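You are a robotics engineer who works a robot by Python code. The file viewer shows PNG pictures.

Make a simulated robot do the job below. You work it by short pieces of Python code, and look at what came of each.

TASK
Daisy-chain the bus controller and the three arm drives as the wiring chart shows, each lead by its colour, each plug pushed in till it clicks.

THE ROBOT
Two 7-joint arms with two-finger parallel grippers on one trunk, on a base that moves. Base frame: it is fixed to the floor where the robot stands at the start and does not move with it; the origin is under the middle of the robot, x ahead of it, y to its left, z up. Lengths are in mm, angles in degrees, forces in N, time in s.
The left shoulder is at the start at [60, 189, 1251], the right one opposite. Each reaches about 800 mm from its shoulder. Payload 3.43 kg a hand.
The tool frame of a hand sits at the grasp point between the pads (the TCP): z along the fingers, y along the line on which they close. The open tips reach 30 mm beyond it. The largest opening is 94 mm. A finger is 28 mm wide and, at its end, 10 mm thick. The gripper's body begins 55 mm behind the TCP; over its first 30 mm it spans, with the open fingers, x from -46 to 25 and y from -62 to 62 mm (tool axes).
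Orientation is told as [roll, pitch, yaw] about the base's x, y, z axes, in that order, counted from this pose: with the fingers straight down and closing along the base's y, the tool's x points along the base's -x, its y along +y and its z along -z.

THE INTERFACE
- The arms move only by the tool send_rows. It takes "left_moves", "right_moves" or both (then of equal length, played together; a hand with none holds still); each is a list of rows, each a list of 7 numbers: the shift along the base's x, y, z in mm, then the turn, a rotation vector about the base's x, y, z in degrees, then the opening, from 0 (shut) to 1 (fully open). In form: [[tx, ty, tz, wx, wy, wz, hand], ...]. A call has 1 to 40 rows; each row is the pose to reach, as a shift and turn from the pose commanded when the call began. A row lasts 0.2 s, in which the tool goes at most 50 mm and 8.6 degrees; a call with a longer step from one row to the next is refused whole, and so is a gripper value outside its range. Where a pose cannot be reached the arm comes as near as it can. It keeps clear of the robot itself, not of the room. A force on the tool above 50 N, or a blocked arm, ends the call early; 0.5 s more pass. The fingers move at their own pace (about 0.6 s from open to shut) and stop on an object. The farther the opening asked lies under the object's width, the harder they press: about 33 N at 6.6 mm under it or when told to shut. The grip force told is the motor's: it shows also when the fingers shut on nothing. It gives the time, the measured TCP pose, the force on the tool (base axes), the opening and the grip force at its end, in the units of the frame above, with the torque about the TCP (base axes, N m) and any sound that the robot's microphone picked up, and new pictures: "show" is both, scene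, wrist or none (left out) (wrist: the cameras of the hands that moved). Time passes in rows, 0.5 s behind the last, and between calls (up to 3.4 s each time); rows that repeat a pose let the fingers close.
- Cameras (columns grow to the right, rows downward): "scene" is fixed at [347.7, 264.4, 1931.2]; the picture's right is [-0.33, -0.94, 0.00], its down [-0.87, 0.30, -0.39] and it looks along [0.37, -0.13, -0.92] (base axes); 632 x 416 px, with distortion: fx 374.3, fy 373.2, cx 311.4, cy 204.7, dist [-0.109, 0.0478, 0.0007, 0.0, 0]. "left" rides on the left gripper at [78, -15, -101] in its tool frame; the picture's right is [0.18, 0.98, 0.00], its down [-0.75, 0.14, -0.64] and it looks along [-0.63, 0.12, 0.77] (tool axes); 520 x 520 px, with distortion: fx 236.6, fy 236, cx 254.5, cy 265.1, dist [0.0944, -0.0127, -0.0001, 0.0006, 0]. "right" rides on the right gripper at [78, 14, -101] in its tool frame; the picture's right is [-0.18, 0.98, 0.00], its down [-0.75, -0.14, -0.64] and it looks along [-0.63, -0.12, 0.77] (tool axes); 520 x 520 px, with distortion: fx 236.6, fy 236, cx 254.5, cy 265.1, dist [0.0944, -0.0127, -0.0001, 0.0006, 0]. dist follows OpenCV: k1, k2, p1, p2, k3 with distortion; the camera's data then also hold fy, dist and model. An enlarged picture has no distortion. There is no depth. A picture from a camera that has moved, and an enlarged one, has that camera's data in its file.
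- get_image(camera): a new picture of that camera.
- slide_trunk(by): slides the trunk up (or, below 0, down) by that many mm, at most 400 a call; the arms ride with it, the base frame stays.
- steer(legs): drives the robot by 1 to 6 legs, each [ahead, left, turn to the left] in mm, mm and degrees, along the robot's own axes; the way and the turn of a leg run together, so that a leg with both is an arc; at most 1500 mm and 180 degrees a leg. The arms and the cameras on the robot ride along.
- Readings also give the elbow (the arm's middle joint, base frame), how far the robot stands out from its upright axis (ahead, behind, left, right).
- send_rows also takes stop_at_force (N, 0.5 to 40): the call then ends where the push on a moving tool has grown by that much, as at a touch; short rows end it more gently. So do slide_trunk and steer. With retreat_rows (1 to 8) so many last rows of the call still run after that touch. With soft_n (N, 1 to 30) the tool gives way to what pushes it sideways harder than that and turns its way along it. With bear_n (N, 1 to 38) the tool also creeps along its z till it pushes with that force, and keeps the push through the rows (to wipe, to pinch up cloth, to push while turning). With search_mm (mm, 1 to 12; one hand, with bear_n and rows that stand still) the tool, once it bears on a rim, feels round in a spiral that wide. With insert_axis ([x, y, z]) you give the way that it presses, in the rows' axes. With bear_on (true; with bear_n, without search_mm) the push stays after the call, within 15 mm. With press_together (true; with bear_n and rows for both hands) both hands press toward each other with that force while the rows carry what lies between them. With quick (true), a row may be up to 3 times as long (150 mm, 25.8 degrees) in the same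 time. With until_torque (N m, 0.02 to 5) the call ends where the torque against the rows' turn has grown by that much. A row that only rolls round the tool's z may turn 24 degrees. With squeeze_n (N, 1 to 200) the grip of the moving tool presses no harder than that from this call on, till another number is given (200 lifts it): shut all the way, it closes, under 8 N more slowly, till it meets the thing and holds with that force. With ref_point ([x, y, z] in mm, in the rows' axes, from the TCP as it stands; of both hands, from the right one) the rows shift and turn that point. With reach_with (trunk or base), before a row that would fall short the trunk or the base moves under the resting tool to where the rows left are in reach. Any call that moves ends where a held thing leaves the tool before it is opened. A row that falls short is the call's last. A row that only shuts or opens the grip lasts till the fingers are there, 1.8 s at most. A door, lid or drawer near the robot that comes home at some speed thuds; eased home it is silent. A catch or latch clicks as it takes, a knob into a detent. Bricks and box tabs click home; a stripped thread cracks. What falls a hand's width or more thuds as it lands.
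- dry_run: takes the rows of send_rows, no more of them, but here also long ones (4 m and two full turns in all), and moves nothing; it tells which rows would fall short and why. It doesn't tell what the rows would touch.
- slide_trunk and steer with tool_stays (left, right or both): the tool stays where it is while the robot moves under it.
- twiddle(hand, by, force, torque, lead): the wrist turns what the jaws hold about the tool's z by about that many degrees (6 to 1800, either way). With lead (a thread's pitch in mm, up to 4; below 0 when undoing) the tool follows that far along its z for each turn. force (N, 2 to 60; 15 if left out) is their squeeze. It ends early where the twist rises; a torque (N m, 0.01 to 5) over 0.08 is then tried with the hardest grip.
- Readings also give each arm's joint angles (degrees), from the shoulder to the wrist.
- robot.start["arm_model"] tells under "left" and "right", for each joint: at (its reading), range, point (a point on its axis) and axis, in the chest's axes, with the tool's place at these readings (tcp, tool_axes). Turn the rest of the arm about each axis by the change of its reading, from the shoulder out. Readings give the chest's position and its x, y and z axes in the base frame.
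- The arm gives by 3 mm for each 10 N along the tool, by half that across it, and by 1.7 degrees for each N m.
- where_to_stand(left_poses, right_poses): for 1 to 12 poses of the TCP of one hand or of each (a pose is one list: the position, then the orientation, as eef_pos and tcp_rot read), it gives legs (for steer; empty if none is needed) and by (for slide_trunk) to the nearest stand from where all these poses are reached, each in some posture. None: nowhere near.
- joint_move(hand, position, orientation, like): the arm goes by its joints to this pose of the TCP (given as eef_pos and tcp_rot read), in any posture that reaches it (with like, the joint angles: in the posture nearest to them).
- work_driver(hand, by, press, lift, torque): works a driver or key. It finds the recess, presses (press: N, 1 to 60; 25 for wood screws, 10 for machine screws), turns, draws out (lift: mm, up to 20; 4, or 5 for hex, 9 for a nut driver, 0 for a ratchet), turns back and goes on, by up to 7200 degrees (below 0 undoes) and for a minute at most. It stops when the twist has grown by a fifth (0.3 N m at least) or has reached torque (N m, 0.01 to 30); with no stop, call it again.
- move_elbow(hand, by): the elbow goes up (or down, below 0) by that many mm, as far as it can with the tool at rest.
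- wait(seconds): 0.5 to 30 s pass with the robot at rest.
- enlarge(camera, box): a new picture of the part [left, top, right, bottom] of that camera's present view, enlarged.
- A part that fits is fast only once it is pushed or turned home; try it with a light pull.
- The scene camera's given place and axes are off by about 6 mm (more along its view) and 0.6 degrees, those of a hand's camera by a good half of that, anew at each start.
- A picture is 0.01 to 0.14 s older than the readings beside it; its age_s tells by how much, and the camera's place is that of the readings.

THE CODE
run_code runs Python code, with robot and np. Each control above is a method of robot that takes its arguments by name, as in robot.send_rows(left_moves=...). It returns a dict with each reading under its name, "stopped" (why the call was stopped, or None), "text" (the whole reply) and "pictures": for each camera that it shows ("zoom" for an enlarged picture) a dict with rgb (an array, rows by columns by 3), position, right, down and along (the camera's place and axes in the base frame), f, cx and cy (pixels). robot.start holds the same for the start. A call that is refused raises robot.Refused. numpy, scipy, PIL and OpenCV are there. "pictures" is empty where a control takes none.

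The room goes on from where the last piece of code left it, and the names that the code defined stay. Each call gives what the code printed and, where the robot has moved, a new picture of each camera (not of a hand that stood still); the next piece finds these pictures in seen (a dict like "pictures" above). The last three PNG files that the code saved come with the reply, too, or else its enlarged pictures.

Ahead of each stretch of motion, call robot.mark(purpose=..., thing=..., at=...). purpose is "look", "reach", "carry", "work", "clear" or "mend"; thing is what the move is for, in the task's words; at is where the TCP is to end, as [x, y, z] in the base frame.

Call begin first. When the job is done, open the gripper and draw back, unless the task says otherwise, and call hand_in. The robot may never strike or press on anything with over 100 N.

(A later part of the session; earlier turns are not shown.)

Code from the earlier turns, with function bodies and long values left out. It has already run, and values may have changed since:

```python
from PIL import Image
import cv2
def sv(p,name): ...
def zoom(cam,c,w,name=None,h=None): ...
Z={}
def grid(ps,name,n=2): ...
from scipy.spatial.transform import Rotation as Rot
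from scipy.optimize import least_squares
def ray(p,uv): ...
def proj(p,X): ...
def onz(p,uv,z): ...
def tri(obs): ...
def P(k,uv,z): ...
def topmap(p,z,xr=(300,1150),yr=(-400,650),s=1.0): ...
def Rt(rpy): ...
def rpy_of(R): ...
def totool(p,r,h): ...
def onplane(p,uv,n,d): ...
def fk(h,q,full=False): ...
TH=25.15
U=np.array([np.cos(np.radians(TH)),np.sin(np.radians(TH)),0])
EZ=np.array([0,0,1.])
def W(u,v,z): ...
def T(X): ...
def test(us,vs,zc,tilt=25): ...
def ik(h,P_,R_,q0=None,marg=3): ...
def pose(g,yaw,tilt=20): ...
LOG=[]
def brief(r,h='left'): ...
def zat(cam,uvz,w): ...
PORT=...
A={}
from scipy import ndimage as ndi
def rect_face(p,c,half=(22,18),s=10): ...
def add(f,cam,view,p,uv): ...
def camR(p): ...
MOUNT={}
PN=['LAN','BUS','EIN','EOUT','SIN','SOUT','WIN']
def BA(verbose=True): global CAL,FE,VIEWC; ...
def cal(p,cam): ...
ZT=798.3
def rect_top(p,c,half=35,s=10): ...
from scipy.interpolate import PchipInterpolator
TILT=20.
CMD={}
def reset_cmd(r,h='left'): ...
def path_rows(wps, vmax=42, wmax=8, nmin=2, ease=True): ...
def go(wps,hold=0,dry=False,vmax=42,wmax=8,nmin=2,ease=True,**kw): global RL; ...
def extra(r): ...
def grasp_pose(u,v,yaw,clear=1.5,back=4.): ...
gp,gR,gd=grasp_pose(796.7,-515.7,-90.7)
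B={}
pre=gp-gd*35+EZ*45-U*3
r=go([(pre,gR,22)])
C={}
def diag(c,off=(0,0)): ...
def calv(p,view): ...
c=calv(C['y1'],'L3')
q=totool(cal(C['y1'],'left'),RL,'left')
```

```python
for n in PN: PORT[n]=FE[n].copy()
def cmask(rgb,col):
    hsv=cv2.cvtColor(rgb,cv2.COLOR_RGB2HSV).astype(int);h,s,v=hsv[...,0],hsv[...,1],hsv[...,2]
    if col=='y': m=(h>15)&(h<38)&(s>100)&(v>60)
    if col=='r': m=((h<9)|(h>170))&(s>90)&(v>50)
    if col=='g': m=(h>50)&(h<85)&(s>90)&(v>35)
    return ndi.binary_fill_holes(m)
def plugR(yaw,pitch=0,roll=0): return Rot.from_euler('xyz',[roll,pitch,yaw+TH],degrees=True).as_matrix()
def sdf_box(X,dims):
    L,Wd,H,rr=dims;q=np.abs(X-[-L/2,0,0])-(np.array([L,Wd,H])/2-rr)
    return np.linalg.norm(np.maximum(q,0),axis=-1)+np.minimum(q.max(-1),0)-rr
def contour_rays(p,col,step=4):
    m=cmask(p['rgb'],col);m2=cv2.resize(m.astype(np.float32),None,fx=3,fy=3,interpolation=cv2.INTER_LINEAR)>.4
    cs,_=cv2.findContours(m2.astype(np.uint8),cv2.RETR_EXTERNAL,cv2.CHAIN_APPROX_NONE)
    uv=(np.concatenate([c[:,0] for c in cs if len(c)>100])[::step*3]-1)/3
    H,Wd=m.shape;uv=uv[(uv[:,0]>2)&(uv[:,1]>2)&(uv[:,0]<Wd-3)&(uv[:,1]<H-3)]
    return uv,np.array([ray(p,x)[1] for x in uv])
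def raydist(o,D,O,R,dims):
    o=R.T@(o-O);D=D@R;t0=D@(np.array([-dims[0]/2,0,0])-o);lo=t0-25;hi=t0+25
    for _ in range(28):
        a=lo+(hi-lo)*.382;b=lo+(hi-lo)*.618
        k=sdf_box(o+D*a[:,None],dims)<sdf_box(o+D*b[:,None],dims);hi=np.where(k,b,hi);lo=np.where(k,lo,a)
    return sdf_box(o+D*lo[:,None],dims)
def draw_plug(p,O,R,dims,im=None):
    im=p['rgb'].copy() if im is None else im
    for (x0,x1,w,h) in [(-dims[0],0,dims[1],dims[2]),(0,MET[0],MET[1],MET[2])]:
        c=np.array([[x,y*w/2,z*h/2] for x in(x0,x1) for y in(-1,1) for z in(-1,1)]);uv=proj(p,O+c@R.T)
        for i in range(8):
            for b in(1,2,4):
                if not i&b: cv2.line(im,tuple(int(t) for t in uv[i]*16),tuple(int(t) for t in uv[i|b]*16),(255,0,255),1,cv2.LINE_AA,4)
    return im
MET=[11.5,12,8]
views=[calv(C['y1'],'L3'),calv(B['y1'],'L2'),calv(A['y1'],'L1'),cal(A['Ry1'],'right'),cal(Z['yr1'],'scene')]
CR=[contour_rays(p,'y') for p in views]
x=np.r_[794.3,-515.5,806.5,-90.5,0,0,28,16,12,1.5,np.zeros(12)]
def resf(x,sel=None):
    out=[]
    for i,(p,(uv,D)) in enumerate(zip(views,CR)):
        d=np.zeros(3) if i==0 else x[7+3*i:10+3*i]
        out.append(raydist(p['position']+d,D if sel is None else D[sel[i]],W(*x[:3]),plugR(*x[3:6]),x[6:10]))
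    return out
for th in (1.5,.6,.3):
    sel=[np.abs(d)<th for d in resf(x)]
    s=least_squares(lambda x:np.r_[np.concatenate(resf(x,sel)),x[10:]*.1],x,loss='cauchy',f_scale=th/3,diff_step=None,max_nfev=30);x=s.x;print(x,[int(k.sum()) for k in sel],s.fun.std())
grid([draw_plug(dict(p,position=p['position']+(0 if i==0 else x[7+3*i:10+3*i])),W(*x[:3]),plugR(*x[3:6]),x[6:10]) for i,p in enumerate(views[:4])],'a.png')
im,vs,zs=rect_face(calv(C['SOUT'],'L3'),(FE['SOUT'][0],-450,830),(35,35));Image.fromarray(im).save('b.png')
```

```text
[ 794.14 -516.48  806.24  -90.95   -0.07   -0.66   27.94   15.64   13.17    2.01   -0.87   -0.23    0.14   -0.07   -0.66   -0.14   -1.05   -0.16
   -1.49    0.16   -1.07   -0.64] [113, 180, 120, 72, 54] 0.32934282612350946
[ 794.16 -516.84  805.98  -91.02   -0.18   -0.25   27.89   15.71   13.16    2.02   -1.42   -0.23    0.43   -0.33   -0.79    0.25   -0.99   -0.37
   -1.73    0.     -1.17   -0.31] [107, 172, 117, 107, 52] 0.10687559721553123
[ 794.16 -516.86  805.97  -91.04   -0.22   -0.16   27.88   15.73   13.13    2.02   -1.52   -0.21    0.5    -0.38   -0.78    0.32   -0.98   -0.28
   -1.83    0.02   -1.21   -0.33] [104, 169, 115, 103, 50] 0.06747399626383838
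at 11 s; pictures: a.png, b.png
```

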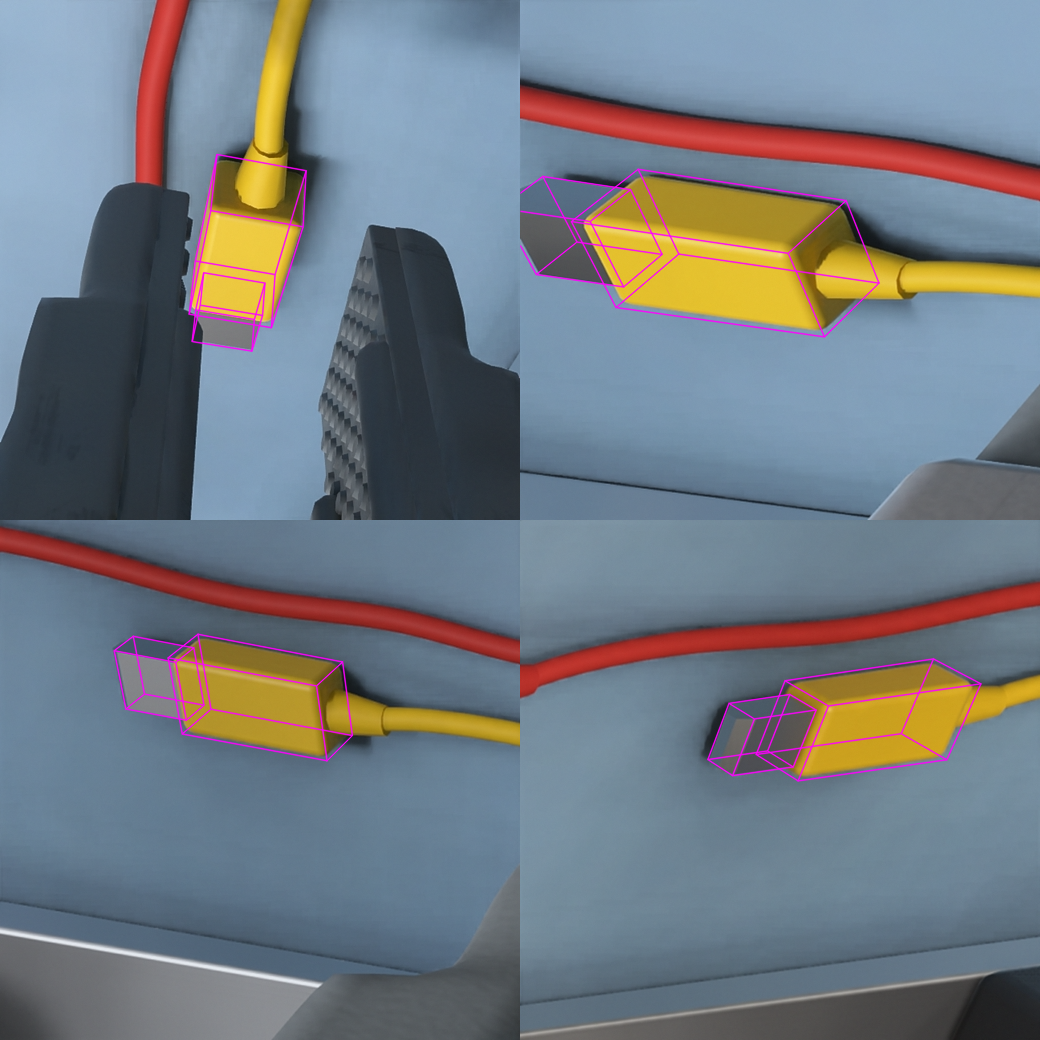

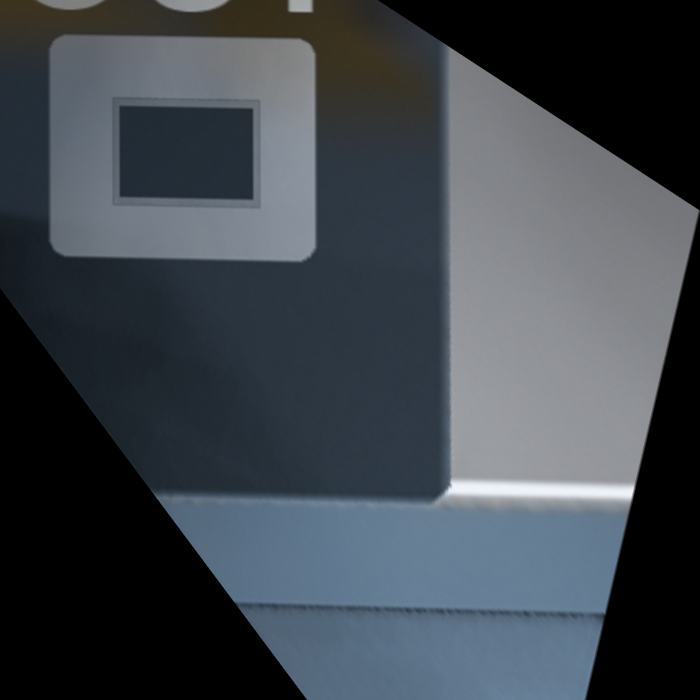

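```python
ZT=799.7;DIMS=[27.9,15.8,13.15,2.0]
def tcp_cam(p):
    R=camR(p)@MOUNT['left'][1].T;return p['position']-R@MOUNT['left'][0],R
print('cam-cmd',T(tcp_cam(C['full'])[0]-CMD['p']),'L2',T(tcp_cam(B['full'])[0]),'L1',T(tcp_cam(A['y1'])[0]))
CMD['p']=tcp_cam(C['full'])[0]+VIEWC['L3'][:3]
gp,gR,gd=grasp_pose(794.2,-516.8,-91,clear=1.7,back=3.5)
r=go([(gp-gd*34+U*6.5+EZ*14,gR,22),(gp-gd*33+U*6.5+EZ*.3,gR,22),(gp-gd*30,gR,22),(gp,gR,22)],vmax=9,stop_at_force=5)
D={};D['y1']=zat('left',(794,-505,805),130,);sv(D['y1'],'a.png')
print('cam-cmd',T(tcp_cam(D['y1'])[0]-CMD['p']))
```

```text
cam-cmd [-1.45 -0.6   1.06] L2 [ 667.85 -280.73  927.05] L1 [ 668.46 -281.14 1131.05]
t 14.7 stopped None | uvz [ 793.42 -490.6   833.6 ] rot [-0.2, -19.8, -66.0] F(uvz) [ 0.43  0.68 -0.7 ] w 21.0 gf 0.0 q [-19.0, 42.5, 18.1, 78.4, 31.1, 38.9, -96.2] chest [ 295.55 -457.59 1045.2 ]
  rows 11 meas-cmd [-1.25 -0.25 -0.61] [ 0.2   0.18 -0.22]
  >> left joints allow a turn about the tool's z of: [80.0, -270.0]
cam-cmd [-0.92  0.12  0.03]
at 15 s; pictures: scene, left, a.png
```

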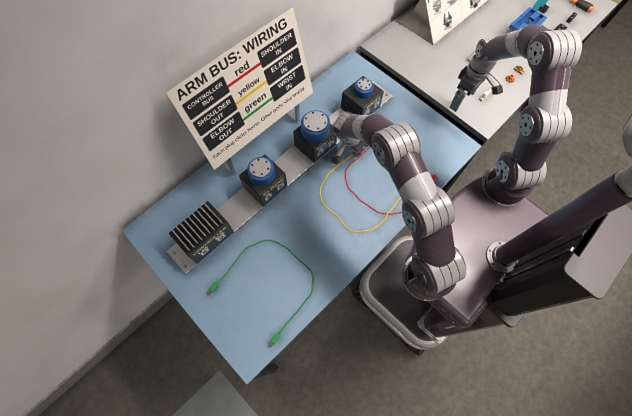

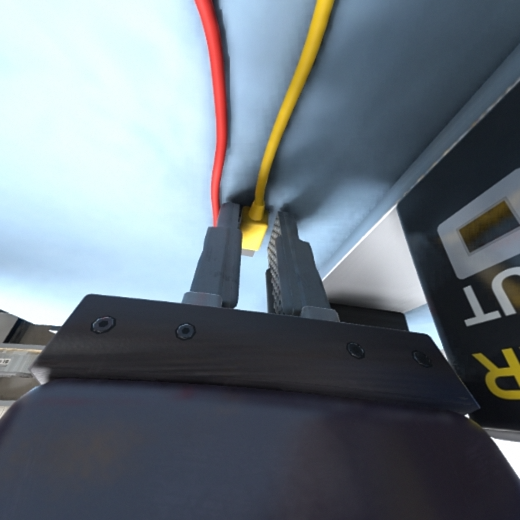

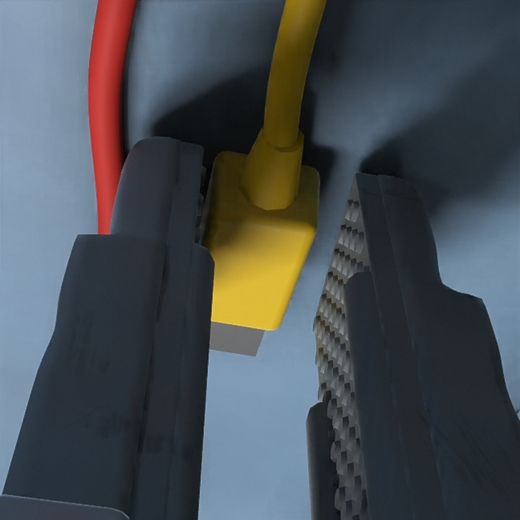

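```python
def fit_plug(views,col,x0,sig=(5,5,1,10,1,1),ths=(2,.8,.35),pts=None,verbose=True):
    CR=[contour_rays(p,col,3) for p in views];x0=np.array(x0,float);x=x0.copy()
    def rf(x,sel=None): return [raydist(p['position'],D_ if sel is None else D_[sel[i]],W(*x[:3]),plugR(*x[3:6]),DIMS) for i,(p,(uv,D_)) in enumerate(zip(views,CR))]
    def pr(x):
        o=[]
        for (vi,X,uv) in pts or []:
            o_,d=ray(views[vi],uv);o+=list(3*np.cross(W(*x[:3])+plugR(*x[3:6])@np.array(X)-o_,d))
        return o
    for th in ths:
        sel=[np.abs(d)<th for d in rf(x)];c=th/3
        def F(dx):
            e=np.concatenate(rf(x0+dx,sel));e=np.sign(e)*c*np.sqrt(np.log1p((e/c)**2))
            return np.r_[e,pr(x0+dx),dx/np.array(sig)*.4]
        s=least_squares(F,x-x0+1e-3,max_nfev=30,jac=lambda d:np.stack([(F(d+h)-F(d-h))/.02 for h in np.eye(6)*.01],1));x=x0+s.x
    if verbose: print('plug',x,[int(k.sum()) for k in sel],'rms',np.concatenate(rf(x,sel)).std().round(3))
    return x
c=cal(D['y1'],'left')
x=fit_plug([c],'y',[794.2,-516.8,806.3,-91,0,0])
x2=fit_plug([c,calv(C['y1'],'L3')],'y',[794.2,-516.8,806.3,-91,0,0],sig=(5,5,5,10,1,1))
t,R=tcp_cam(D['y1']);print(T(t+R@[13.5,0,30]),T(t+R@[-13.5,0,30]),rpy_of(R)-[0,0,TH])
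print('tip corner',plugR(*x[3:]).T@(onz(c,(257,356),x[2]+4)-W(*x[:3])))
Image.fromarray(draw_plug(c,W(*x[:3]),plugR(*x[3:]),DIMS)).save('a.png')
```

```text
plug [ 794.81 -516.35  806.41  -94.41   -0.06   -0.36] [55] rms 0.15
plug [ 794.21 -517.05  805.83  -90.86   -0.14    0.37] [34, 138] rms 0.09
[ 793.76 -487.68  801.44] [ 793.23 -513.09  810.57] [ -0.06 -19.78 -91.2 ]
tip corner [10.71  2.91  4.01]
at 15 s; pictures: a.png
```

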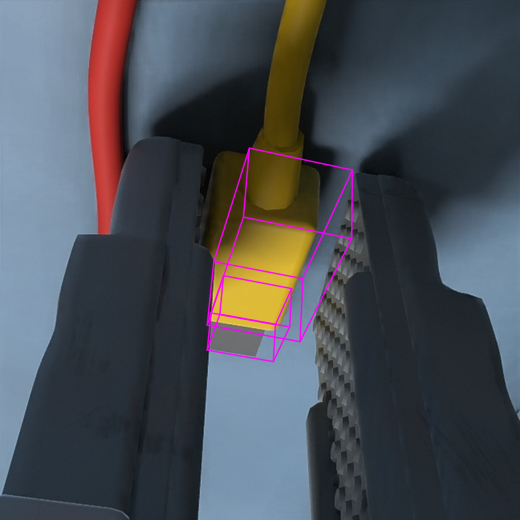

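```python
x=fit_plug([c],'y',[791.5,-516.8,806.3,-91,0,0])
print('tip corner',plugR(*x[3:]).T@(onz(c,(257,356),x[2]+4)-W(*x[:3])))
D['SOUT']=zat('left',PORT['SOUT'],130)
FYAW=-0.9
def port_pts(n,w=14.7,h=10.7): return W(*PORT[n])+np.array([[0,w/2,-h/2],[0,w/2,h/2],[0,-w/2,h/2],[0,-w/2,-h/2]])@plugR(FYAW).T
def draw_port(p,n,im=None):
    im=p['rgb'].copy() if im is None else im
    for wh in((14.7,10.7),(26.5,22.5)): cv2.polylines(im,[(proj(p,port_pts(n,*wh))*16).astype(np.int32)],True,(0,255,255),1,cv2.LINE_AA,4)
    return im
grid([draw_plug(c,W(*x[:3]),plugR(*x[3:]),DIMS),draw_port(cal(D['SOUT'],'left'),'SOUT')],'a.png')
```

```text
plug [ 791.08 -516.55  806.11  -92.44    0.16   -0.06] [66] rms 0.078
tip corner [10.9   6.36  4.04]
at 15 s; pictures: a.png
```

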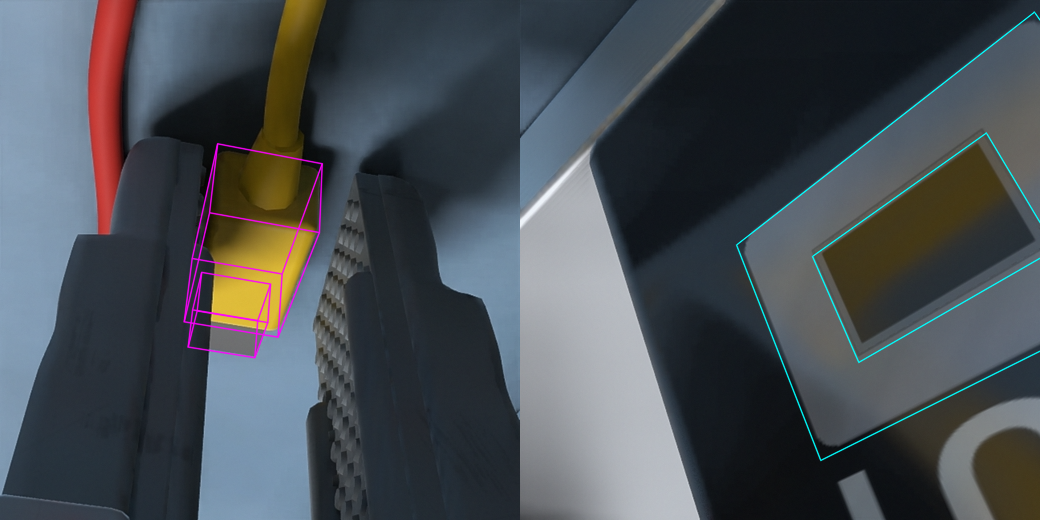

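```python
HOLD={}
def set_hold(x,pic):
    t,R=tcp_cam(pic);ph=R.T@(W(*x[:3])-t);ph[1]=0.3
    HOLD['p']=ph;HOLD['R']=Rt([0,-TILT,0]).T
def tool_for(O,yaw,pitch=0,roll=0,g=0):
    R=plugR(yaw,pitch,roll)@HOLD['R'].T;return (W(*O)-R@HOLD['p'],R,g)
NF=T(plugR(FYAW)[:,0])
set_hold(x,D['y1']);print(HOLD)
def close():
    global RL
    r=robot.send_rows(left_moves=[[0,0,0,0,0,0,0]]);CMD['g']=0;RL=r;brief(r);extra(r);return r
close()
end=tool_for(PORT['EIN']-NF*22,FYAW)
robot.mark(purpose='carry',thing='yellow lead, plug to ELBOW IN',at=end[0].tolist())
if 11<RL['left_gripper_width']<19:
    r=go([tool_for((788,-508,845),-87),tool_for((778,-340,872),-42),tool_for((808,-165,855),-4),end],vmax=38)
    E={};E['a']=zat('left',PORT['EIN']-NF*22,130);c=cal(E['a'],'left')
    print('cam-cmd',T(tcp_cam(E['a'])[0]-CMD['p']))
    t,R=tcp_cam(E['a'])
    grid([c,draw_port(c,'EIN',draw_plug(c,t+R@HOLD['p'],R@HOLD['R'],DIMS))],'a.png')
    E['s']=zat('scene',PORT['EIN']-NF*22,50);sv(E['s'],'b.png')
```

```text
{'p': array([-15.3 ,   0.3 ,  35.39]), 'R': array([[-0.94,  0.  , -0.34],
       [ 0.  ,  1.  ,  0.  ],
       [ 0.34,  0.  , -0.94]])}
t 15.2 stopped None | uvz [ 793.69 -490.73  833.7 ] rot [-0.2, -19.8, -66.0] F(uvz) [ 0.31  0.19 -0.3 ] w 14.8 gf 33.5 q [-19.0, 42.6, 18.0, 78.3, 30.9, 39.0, -96.0] chest [ 295.5  -457.45 1045.2 ]
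  >> left_mean force: [0.17, -0.01, -0.13]
  >> right_mean force: [0.05, -0.15, 0.43]
  >> left joints allow a turn about the tool's z of: [80.0, -270.0]
t 19.5 stopped None | uvz [ 812.01 -151.46  877.1 ] rot [0.3, -20.0, 24.3] F(uvz) [ 0.63 -0.3   0.9 ] w 14.8 gf 33.2 q [16.9, 29.9, 15.6, 98.6, 19.9, 17.6, -35.8] chest [ 295.23 -457.32 1045.8 ]
  rows 16 meas-cmd [ 1.09 -0.32 -0.79] [ 0.28 -0.    0.15]
  >> left joints allow a turn about the tool's z of: [140.0, -210.0]
cam-cmd [ 0.39 -0.51 -1.3 ]
at 20 s; pictures: scene, left, a.png, b.png
```

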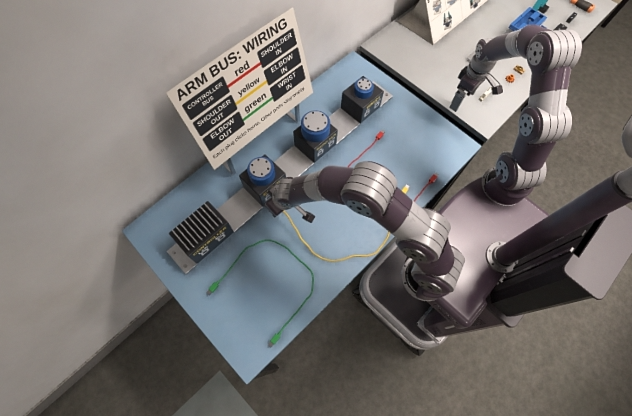

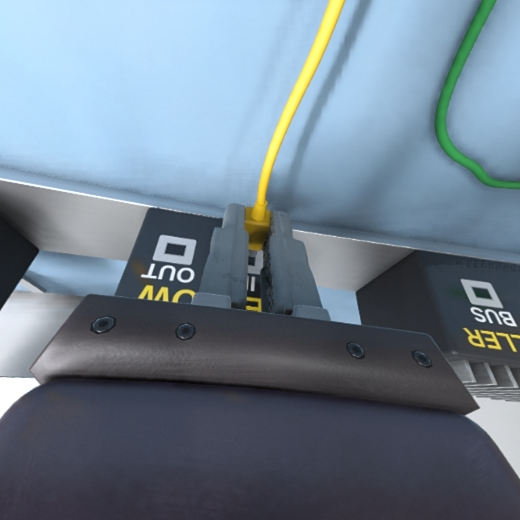

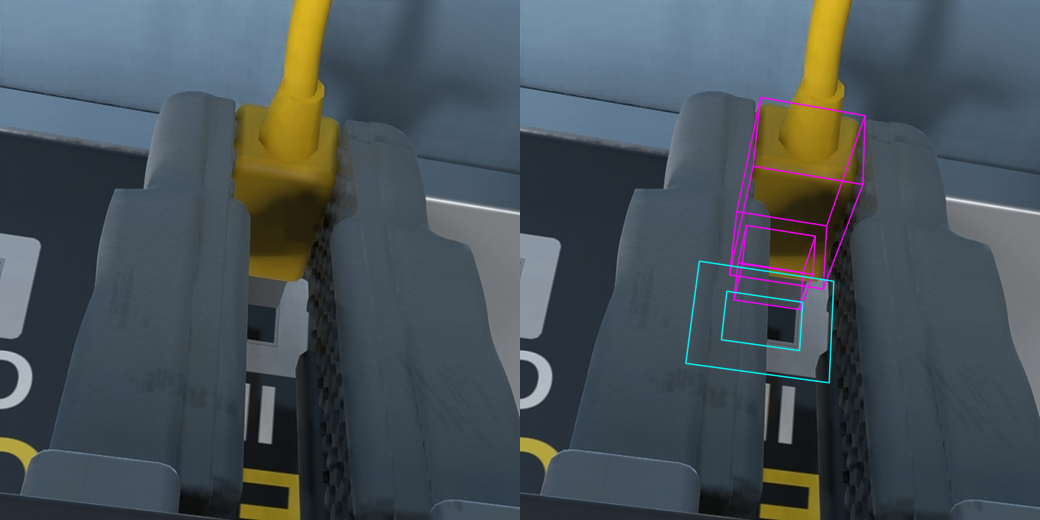

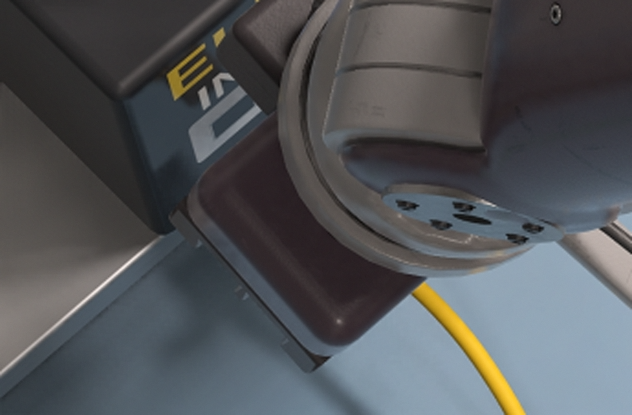

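```python
E['t']=zat('left',PORT['EIN']-NF*8,50);E['EOUT']=zat('left',PORT['EOUT'],60);E['BUS']=zat('left',PORT['BUS'],60);E['SIN']=zat('left',PORT['SIN'],60)
def bright(im,g=.6): return (255*(im/255.)**g).astype(np.uint8)
c=cal(E['t'],'left')
grid([bright(c['rgb']),draw_port(c,'EIN',draw_plug(c,t+R@HOLD['p'],R@HOLD['R'],DIMS)),E['EOUT'],E['BUS']],'a.png')
```

```text
at 20 s; pictures: a.png
```

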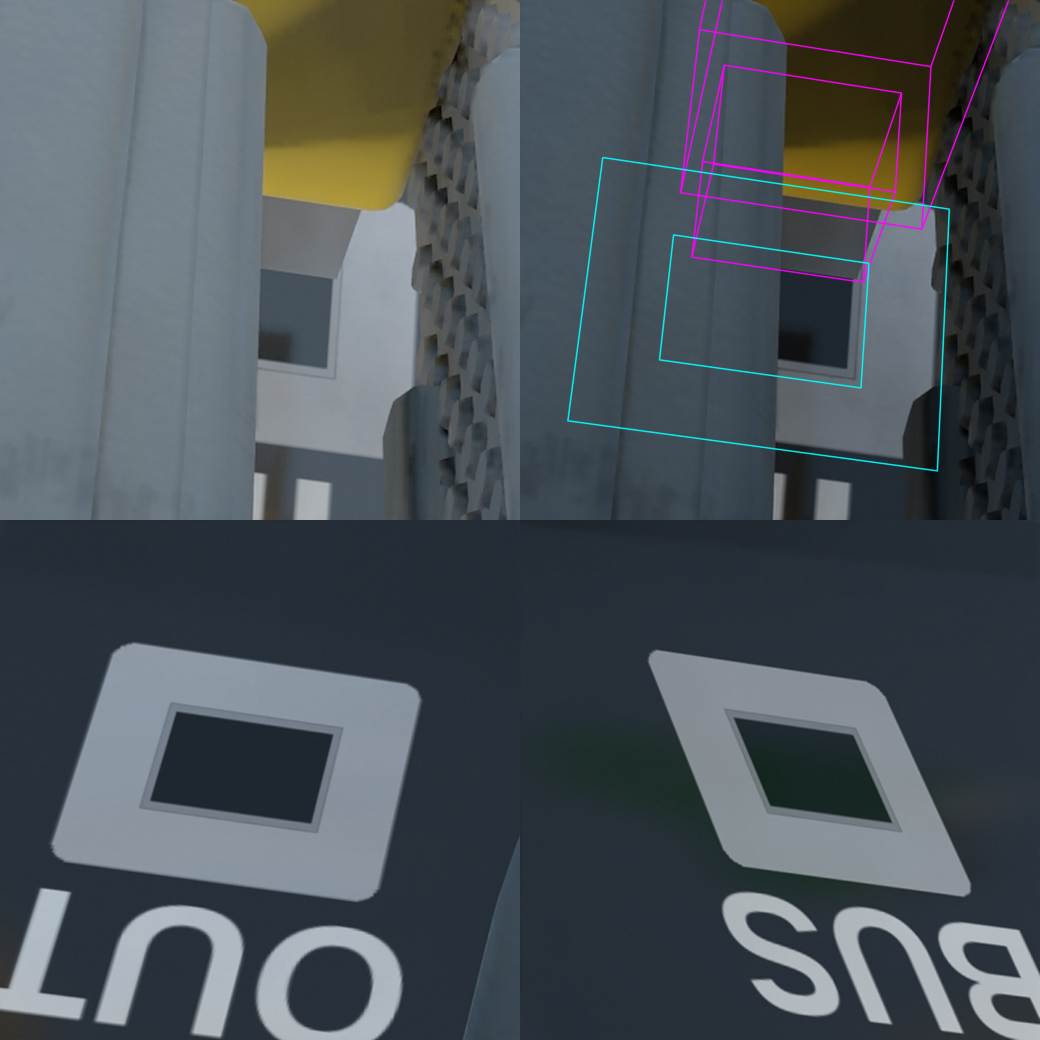

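```python
add('EOUT','left','L4',E['EOUT'],diag([(171,703),(343,728),(318,832),(139,807)],(0,520)))
add('BUS','left','L4',E['BUS'],diag([(724,709),(857,728),(902,832),(767,813)],(520,520)))
def add_corner(n,view,pic,uv):
    c=cal(pic,'left');nf=plugR(FYAW)[:,0];X=onplane(c,uv,nf,W(*PORT[n])@nf)-plugR(FYAW)@[0,7.35,5.35]
    add(n,'left',view,pic,proj(c,X))
add_corner('EIN','L4',E['t'],(335,379))
BA()
for n in PN: PORT[n]=FE[n].copy()
def tip_origin(pic,view,uv):
    c=calv(pic,view);t,R=tcp_cam(pic);t=t+VIEWC[view][:3]
    O=t+R@HOLD['p'];Rp=R@HOLD['R'];X=O+Rp@[11.2,6,4];o,d=ray(c,uv);X2=o+d*((X-o)@d)
    print('tip corr',Rp.T@(X2-X),'plug rpy',Rot.from_matrix(Rp).as_euler('xyz',degrees=True)-[0,0,TH],'tcp-cmd',T(t-CMD['p']))
    return T(O+X2-X)
O=tip_origin(E['t'],'L4',(337,279));print(O,plugR(FYAW).T@W(*(PORT['EIN']-O)))
```

```text
cost 18.672557247660514 237
{'scene': array([ 3.66,  3.96,  9.59, -0.32,  0.08,  0.76]), 'left': array([-0.67,  0.06,  3.95, -0.08,  0.12,  0.07]), 'right': array([-2.5 ,  1.89, -4.16,  0.15,  0.14, -0.47])} sd left [0.3  0.55 0.89 0.11 0.09 0.08]
e [  0.08   0.91   0.02 -19.35  16.02  11.97] [0.15 0.32 0.67 0.71 1.95 1.  ]
BUS [862.62  40.31 849.49]
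EIN [ 859.52 -151.79  849.45]
EOUT [ 858.72 -203.68  849.47]
LAN [863.58 103.73 849.42]
SIN [ 855.83 -381.47  849.45]
SOUT [ 854.99 -433.78  849.49]
WIN [ 852.16 -611.56  849.49]
g1b [779.36 131.91 807.24]
g2b [542.66 102.46 803.6 ]
r1b [ 773.78 -570.71  806.62]
r1f [ 780.37 -619.86  810.33]
r1n [ 768.98 -620.29  809.65]
r2b [ 532.95 -571.22  809.12]
y1b [ 794.47 -477.52  807.01]
y1f [ 799.95 -526.87  810.64]
y1n [ 788.74 -527.04  809.71]
y2b [ 567.98 -467.77  810.04]
{'L0': array([-0.1 , -0.34, -0.08, -0.02,  0.01, -0.04]), 'L1': array([-0.06, -0.05,  0.28,  0.02,  0.01, -0.02]), 'L2': array([ 0.12,  0.24, -0.04,  0.02,  0.  , -0.  ]), 'L3': array([ 0.58,  0.24, -0.37, -0.  , -0.01,  0.03]), 'L4': array([-0.06,  0.18,  0.29, -0.01, -0.01,  0.02]), 'R0': array([ 0.19, -0.08,  0.19, -0.  , -0.03, -0.01]), 'R1': array([-0.63, -0.13, -0.18, -0.02,  0.05,  0.04])}
tip corr [ 0.05 -0.44 -0.02] plug rpy [ 0.18 -0.04 -0.97] tcp-cmd [ 0.42 -0.32 -1.01]
[ 837.88 -151.96  848.84] [21.64  0.51  0.61]
at 20 s; pictures: none, as the robot has not moved
```

```python
RF=plugR(FYAW)
def push(d,over=2.5,force=20):
    global RL
    tot=d[0]+over;fw=list(np.linspace(3,tot-4.5,int((tot-7.5)/2.2)+1))+[tot-3,tot-2,tot-1,tot]
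    rows=[[float(a) for a in np.r_[RF@[f,d[1],d[2]],0,0,0,0]] for f in fw]
    p0=CMD['p'].copy();r=robot.send_rows(left_moves=rows,stop_at_force=force);RL=r
    CMD['p']=p0+np.array(rows[-1][:3]);brief(r);print('moved',RF.T@(np.array(r['left_eef_pos'])-p0),'torque',T(r['left_torque']));extra(r);return r
d=RF.T@W(*(PORT['EIN']-O))
robot.mark(purpose='work',thing='yellow lead, push plug into ELBOW IN',at=(CMD['p']+RF@d).tolist())
r=push(d)
F_={};F_['a']=zat('left',PORT['EIN']-NF*8,110);sv(dict(rgb=bright(F_['a']['rgb'])),'a.png')
```

```text
t 22.3 stopped None | uvz [ 831.9  -150.74  877.9 ] rot [0.1, -19.4, 24.4] F(uvz) [-7.28  1.21  0.2 ] w 14.8 gf 32.3 q [16.0, 34.0, 13.1, 93.7, 15.5, 21.1, -30.5] chest [ 294.73 -456.98 1045.2 ]
moved [20.97  0.73  0.01] torque [0.   0.22 0.01]
  >> left joints allow a turn about the tool's z of: [140.0, -200.0]
  >> heard: snap
at 22 s; pictures: scene, left, a.png
```

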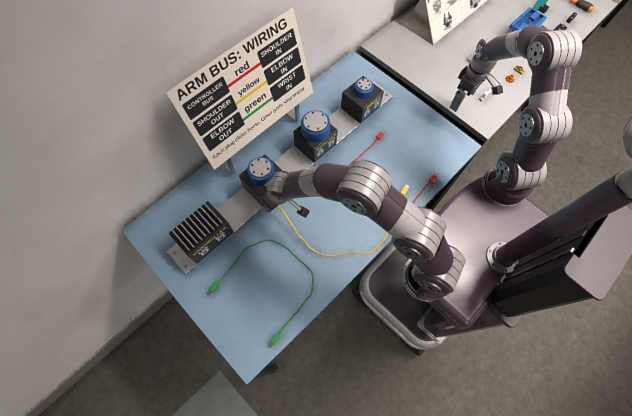

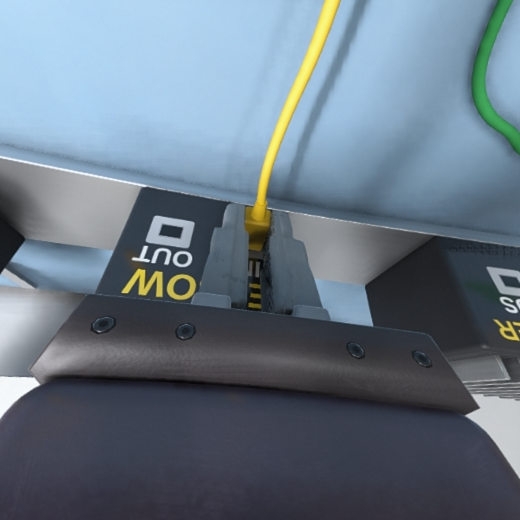

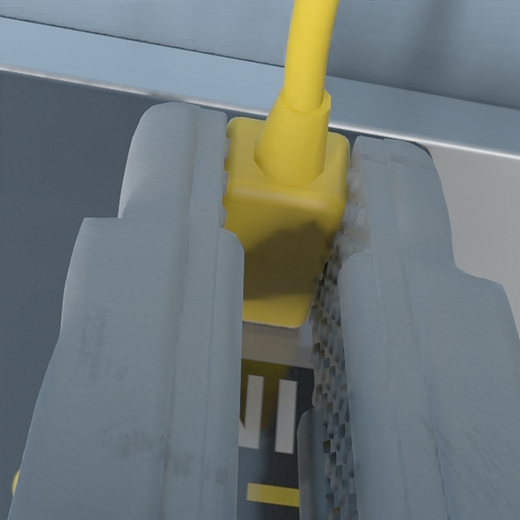

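```python
def tug(back=3.8):
    global RL
    rows=[[float(a) for a in np.r_[RF@[-f,0,0],0,0,0,0]] for f in (back*.6,back)]
    p0=np.array(RL['left_eef_pos']);r=robot.send_rows(left_moves=rows);RL=r;CMD['p']=CMD['p']+np.array(rows[-1][:3]);brief(r);print('moved',RF.T@(np.array(r['left_eef_pos'])-p0),'torque',T(r['left_torque']));extra(r);return r
robot.mark(purpose='work',thing='yellow lead, light pull at ELBOW IN',at=(CMD['p']-RF[:,0]*3.8).tolist())
tug()
F_['b']=zat('left',PORT['EIN']-NF*8,110)
F_['s']=zat('scene',(600,-480,805),110)
grid([bright(F_['b']['rgb']),F_['s']],'a.png')
```

```text
t 22.9 stopped None | uvz [ 831.72 -150.66  877.8 ] rot [0.1, -19.8, 24.3] F(uvz) [-3.33 -0.98  0.  ] w 14.8 gf 33.5 q [16.2, 33.6, 13.4, 94.1, 16.4, 20.6, -31.6] chest [ 294.14 -456.59 1045.4 ]
moved [-0.18  0.08 -0.1 ] torque [ 0.01  0.09 -0.06]
  >> left joints allow a turn about the tool's z of: [140.0, -200.0]
at 23 s; pictures: scene, a.png
```

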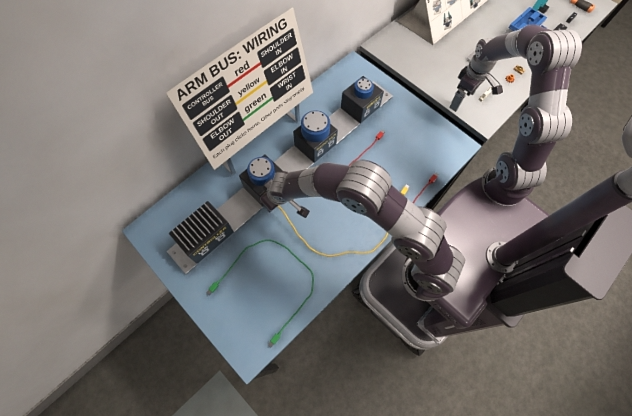

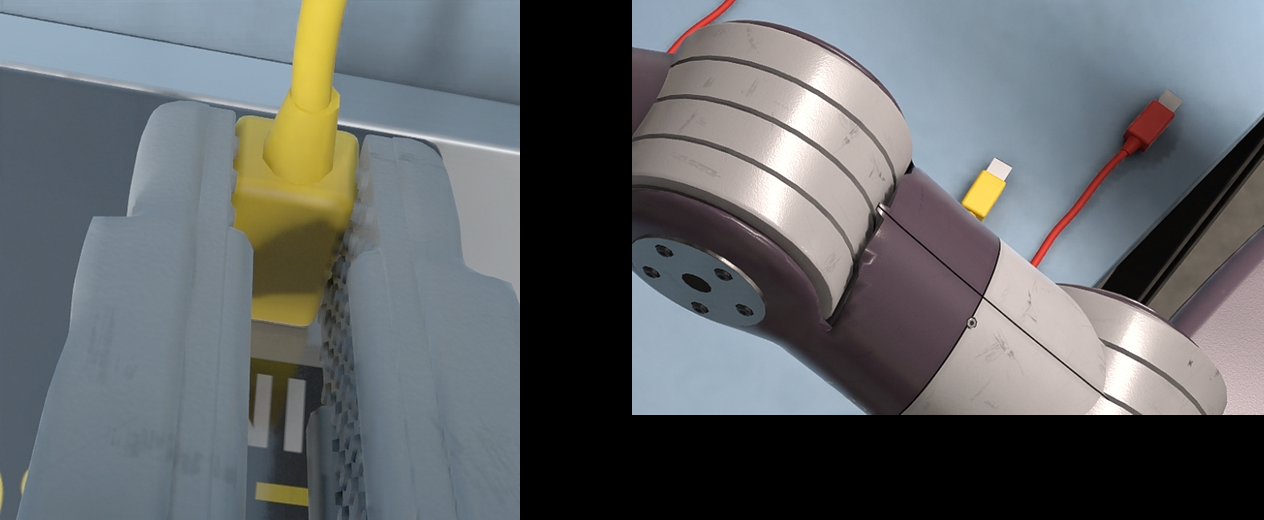

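```python
def tug(back=4.5,n=3,force=None):
    global RL
    rows=[[float(a) for a in np.r_[RF@[-f,0,0],0,0,0,0]] for f in np.linspace(0,back,n+1)[1:]]
    p0=np.array(RL['left_eef_pos']);r=robot.send_rows(left_moves=rows,**({} if force is None else dict(stop_at_force=force)));RL=r;CMD['p']=CMD['p']+np.array(rows[-1][:3]);brief(r);print('moved',RF.T@(np.array(r['left_eef_pos'])-p0),'meas-cmd',RF.T@(np.array(r['left_eef_pos'])-CMD['p']),'torque',T(r['left_torque']));extra(r);return r
tug(4,3,8)
F_['b']=zat('left',PORT['EIN']-NF*8,110)
c=cal(F_['s'],'scene')
a=T(onz(c,(995-632,176),812));b=T(onz(c,(973-632,213),812));print(a,b)
xy2=fit_plug([c],'y',[a[0],a[1],806.3,np.degrees(np.arctan2(*(a-b)[[1,0]])),0,0])
grid([bright(F_['b']['rgb']),draw_plug(c,W(*xy2[:3]),plugR(*xy2[3:]),DIMS)],'a.png')
```

```text
t 24.1 stopped stopped in row 3 (left hand): the force on the tool changed by as much as was asked; the commanded pose now lies on the row's line, as far along as the tool got | uvz [ 830.97 -151.08  877.5 ] rot [0.2, -20.3, 24.2] F(uvz) [ 2.51 -0.07 -0.3 ] w 14.8 gf 32.8 q [16.2, 33.0, 14.0, 94.6, 17.5, 19.6, -32.8] chest [ 294.63 -456.49 1045.4 ]
moved [-0.74 -0.43 -0.3 ] meas-cmd [ 3.71 -0.13 -1.  ] torque [-0.03  0.03 -0.06]
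  >> left joints allow a turn about the tool's z of: [140.0, -200.0]
  >> stopped in row 3 (left hand): the force on the tool changed by as much as was asked; the commanded pose now lies on the row's line, as far along as the tool got
[ 577.82 -503.39  812.  ] [ 571.83 -476.01  812.  ]
plug [ 578.35 -503.67  806.33  -79.92   -0.     -0.18] [38] rms 0.14
at 24 s; pictures: scene, a.png
```

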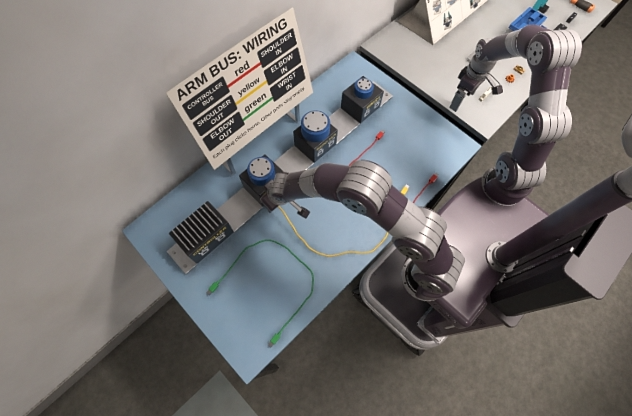

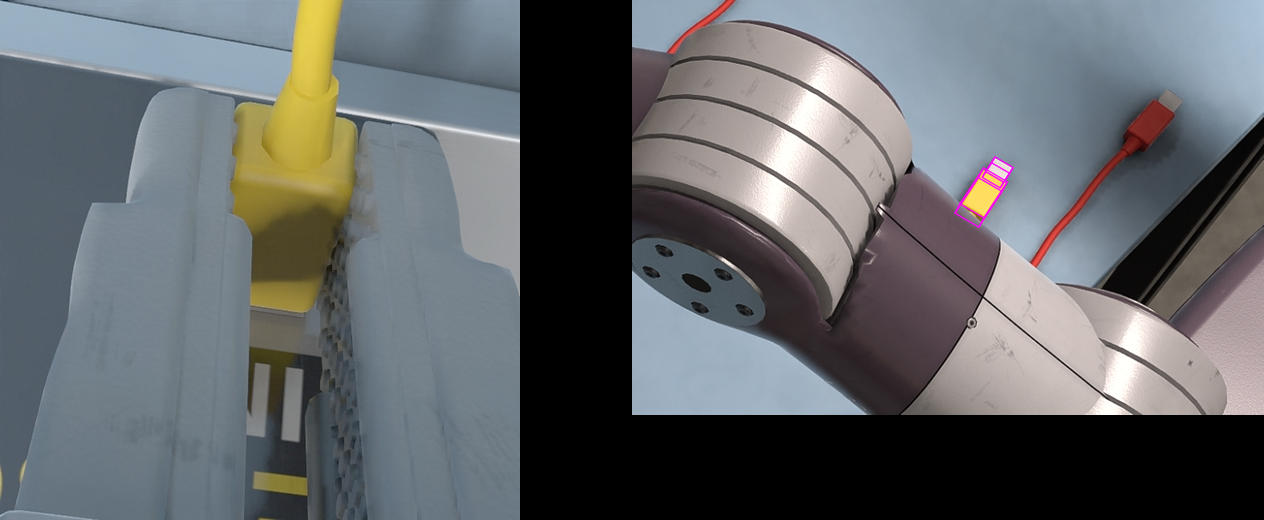

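```python
def sync_fwd():
    e=RF.T@((np.array(RL['left_eef_pos'])+tcp_cam(robot.get_image(camera='left')['pictures']['left'])[0])/2-CMD['p']);CMD['p']=CMD['p']+RF[:,0]*e[0]
sync_fwd()
def sim(wps):
    rows=path_rows(wps);q=np.array(RL['left_joint angles']);Rc=np.array(RL['chest axes']).T;pc=np.array(RL['chest position'])
    for i,row in enumerate(rows):
        P_=Rc.T@(CMD['p']+row[:3]-pc);R_=Rc.T@Rot.from_rotvec(row[3:6],degrees=True).as_matrix()@CMD['R']
        q,e=ik('left',P_,R_,q)
        if i%2==0 or i==len(rows)-1: print(i,np.round(q),round(e,1))
def release(thing):
    global RL
    robot.mark(purpose='clear',thing=thing,at=(CMD['p']-CMD['R'][:,2]*35).tolist())
    r=robot.send_rows(left_moves=[[0,0,0,0,0,0,28/94]]);CMD['g']=28;RL=r;brief(r);extra(r)
gp,gR,gd=grasp_pose(xy2[0],xy2[1],xy2[3],clear=1.7,back=3.5)
pre=gp-gR[:,2]*32
up=(CMD['p']-CMD['R'][:,2]*35,CMD['R'],28)
wps=[up,(W(690,-330,915),Rt([0,-TILT,-52+TH]),30),(pre,gR,30)]
sim(wps);go(wps,dry=True)
```

```text
0 [ 16.  32.  14.  95.  16.  21. -31.] 0.0
2 [ 16.  26.  14.  99.  16.  23. -33.] 0.0
4 [ 14.  21.  15. 106.  25.  21. -48.] 0.0
6 [ 10.  16.  17. 113.  35.  21. -69.] 0.0
8 [  3.  12.  18. 119.  41.  22. -85.] 0.0
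10 [ -5.   8.  19. 124.  46.  22. -94.] 0.0
12 [ -14.    7.   21.  129.   56.   19. -106.] 0.0
14 [ -26.    9.   23.  131.   78.   15. -125.] 0.0
16 [ -32.   10.   25.  132.   91.   15. -137.] 0.0
17 every row is in reach
at 24 s; pictures: scene
```

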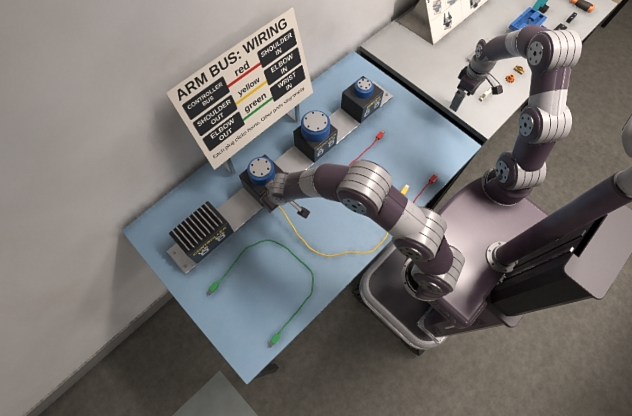

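```python
release('yellow lead, plug in ELBOW IN')
robot.mark(purpose='reach',thing='yellow lead, second plug',at=gp.tolist())
r=go(wps)
def look_plug(x0,col,name='a.png',sig=(8,8,.3,12,1,1)):
    p=zat('left',np.array(x0[:3])-T(plugR(x0[3])[:,0])*10,130);c=cal(p,'left')
    print('cam-cmd',T(tcp_cam(p)[0]-CMD['p']))
    uv,D_=contour_rays(c,col,4);best=[]
    for a in np.arange(-6,6.1,1.5):
        for b in np.arange(-6,6.1,1.5):
            for y in(-6,0,6):
                xx=np.array(x0)+[a,b,0,y,0,0];e=raydist(c['position'],D_,W(*xx[:3]),plugR(*xx[3:]),DIMS);best.append((np.minimum(np.abs(e),1.5).sum(),tuple(xx)))
    x=fit_plug([c],col,min(best)[1],sig=sig,ths=(1.5,.7,.35))
    grid([bright(c['rgb'],.8),draw_plug(c,W(*x[:3]),plugR(*x[3:]),DIMS)],name);return p,x
p,x=look_plug(xy2,'y')
sv(zat('scene',PORT['EIN']-NF*20,50),'b.png')
```

```text
t 24.9 stopped None | uvz [ 830.46 -151.94  877.5 ] rot [-0.2, -19.9, 24.3] F(uvz) [-0.24 -1.21  0.1 ] w 27.8 gf 0.0 q [16.4, 33.3, 13.7, 94.2, 17.5, 20.5, -32.8] chest [ 294.4 -456.5 1045.4]
  >> left_mean force: [0.59, -0.01, -0.05]
  >> right_mean force: [-0.12, -0.14, -0.38]
  >> left joints allow a turn about the tool's z of: [140.0, -200.0]
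t 28.9 stopped None | uvz [ 571.   -467.15  864.6 ] rot [-0.1, -19.8, -54.7] F(uvz) [ 0.73 -0.56  0.1 ] w 30.8 gf 0.0 q [-32.3, -8.7, 51.3, 115.5, 61.0, 16.7, -105.7] chest [ 293.91 -458.03 1045.1 ]
  rows 17 meas-cmd [-0.81 -0.29  0.32] [0.18 0.13 0.04]
  >> left joints allow a turn about the tool's z of: [80.0, -320.0]
cam-cmd [-0.42 -0.65  0.52]
plug [ 577.74 -504.59  806.15  -79.42    0.37    0.65] [143] rms 0.101
at 29 s; pictures: scene, left, a.png, b.png
```

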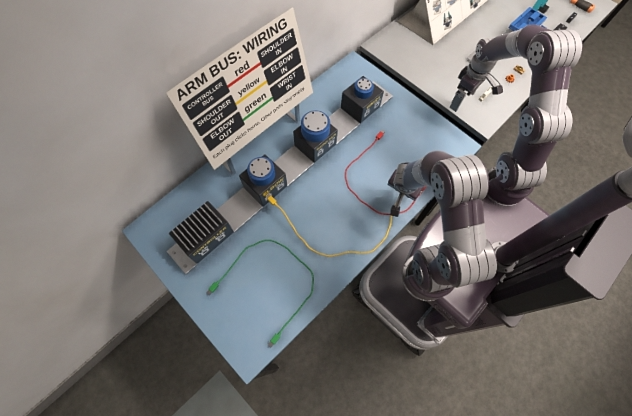

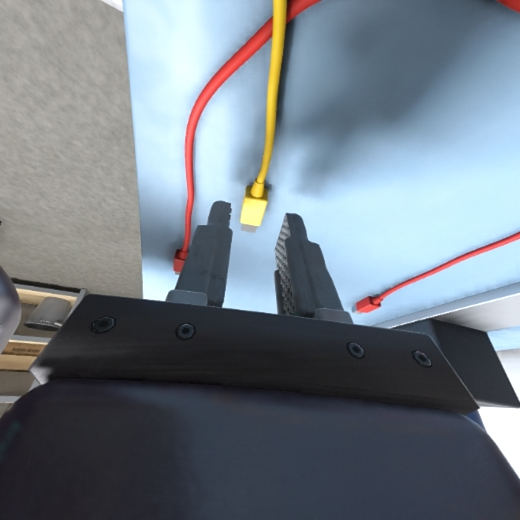

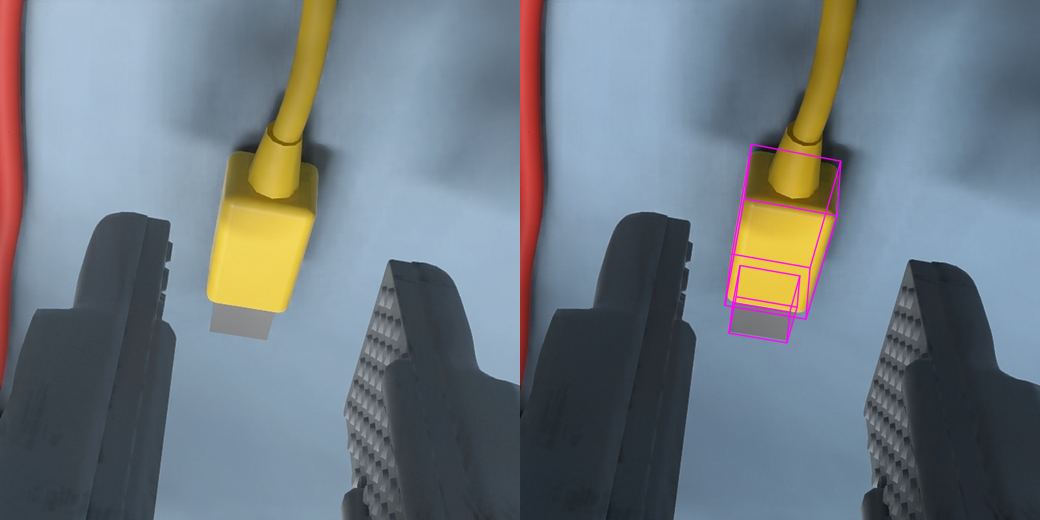

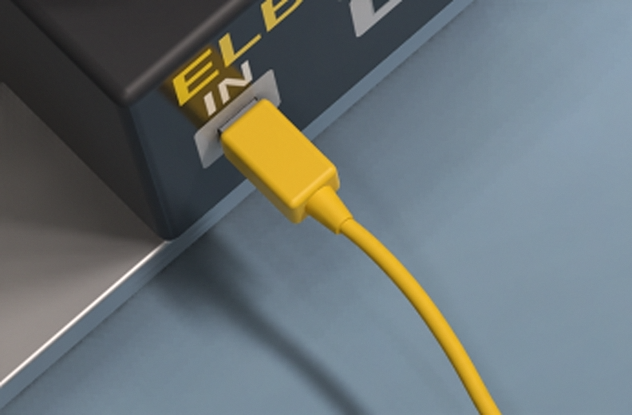

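```python
def seat(n,col,name=None):
    p=zat('scene',PORT[n]-NF*14,36);c=cal(p,'scene')
    x=fit_plug([c],col,np.r_[PORT[n]-NF*1,FYAW,0,0],sig=(5,3,.02,4,2,1),verbose=False)
    print(n,'gap etc',RF.T@W(*(PORT[n]-x[:3])),x[3:]);return draw_port(c,n,draw_plug(c,W(*x[:3]),plugR(*x[3:]),DIMS)),p
im,ps=seat('EIN','y');grid([ps,im],'b.png')
def pick(p,x,col):
    CMD['p']=CMD['p']+(tcp_cam(p)[0]-CMD['p'])*np.array([1,1,.6])
    gp,gR,gd=grasp_pose(x[0],x[1],x[3],clear=1.7,back=3.5)
    r=go([(gp,gR,CMD['g'])],vmax=16)
    if np.linalg.norm(r['left_wrist_force'])>4: raise Exception('touch')
    close()
    ph=gR.T@(W(*x[:3])-gp);ph[1]=-0.1;HOLD['p']=ph
    if not 12<RL['left_gripper_width']<17: raise Exception('grip')
def look_port(n,others=()):
    E={};E['a']=zat('left',PORT[n]-NF*26,110);E['t']=zat('left',PORT[n]-NF*8,50)
    t,R=tcp_cam(E['a']);print('cam-cmd',T(t-CMD['p']))
    for o in others: E[o]=zat('left',PORT[o],60)
    ov=lambda k:draw_port(cal(E[k],'left'),n,draw_plug(cal(E[k],'left'),t+R@HOLD['p'],R@HOLD['R'],DIMS))
    grid([bright(E['t']['rgb']),ov('a')]+[E[o] for o in others],'a.png');return E
pick(p,x,'y')
end=tool_for(PORT['SOUT']-NF*22,FYAW)
robot.mark(purpose='carry',thing='yellow lead, plug to SHOULDER OUT',at=end[0].tolist())
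r=go([tool_for((585,-503,838),-76),tool_for((720,-465,862),-30),tool_for((805,-436,853),-3),end],vmax=38)
E=look_port('SOUT',['SIN','WIN'])
```

```text
EIN gap etc [1.81 0.09 0.  ] [-1.14 -0.06 -0.17]
t 30.1 stopped None | uvz [ 573.01 -477.93  833.6 ] rot [-0.1, -20.0, -54.2] F(uvz) [-0.53 -0.19 -0.3 ] w 30.8 gf 0.1 q [-34.3, -9.0, 62.7, 106.2, 68.1, 15.1, -110.7] chest [ 293.86 -457.9  1045.1 ]
  rows 3 meas-cmd [ 0.12  0.67 -0.61] [-0.02  0.09  0.03]
  >> left joints allow a turn about the tool's z of: [80.0, -340.0]
t 30.6 stopped None | uvz [ 573.22 -477.48  833.2 ] rot [-0.2, -19.8, -54.1] F(uvz) [-0.53 -0.19  0.4 ] w 14.9 gf 32.7 q [-34.1, -8.7, 62.3, 106.3, 67.7, 15.2, -110.5] chest [ 293.91 -458.03 1045.1 ]
  >> left_mean force: [-0.17, -0.06, 0.21]
  >> right_mean force: [0.04, 0.02, 0.0]
  >> left joints allow a turn about the tool's z of: [80.0, -340.0]
t 33.9 stopped None | uvz [ 808.21 -432.04  878.  ] rot [0.2, -19.8, 24.1] F(uvz) [ 1.43 -0.01  0.5 ] w 14.9 gf 33.2 q [-23.0, 46.4, -13.7, 111.6, -23.7, 18.8, 43.5] chest [ 294.14 -458.47 1046.1 ]
  rows 14 meas-cmd [1.66 0.88 0.45] [ 0.19  0.2  -0.08]
  >> left joints allow a turn about the tool's z of: [210.0, -130.0]
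cam-cmd [ 1.57  0.46 -0.69]
at 34 s; pictures: scene, left, b.png, a.png
```

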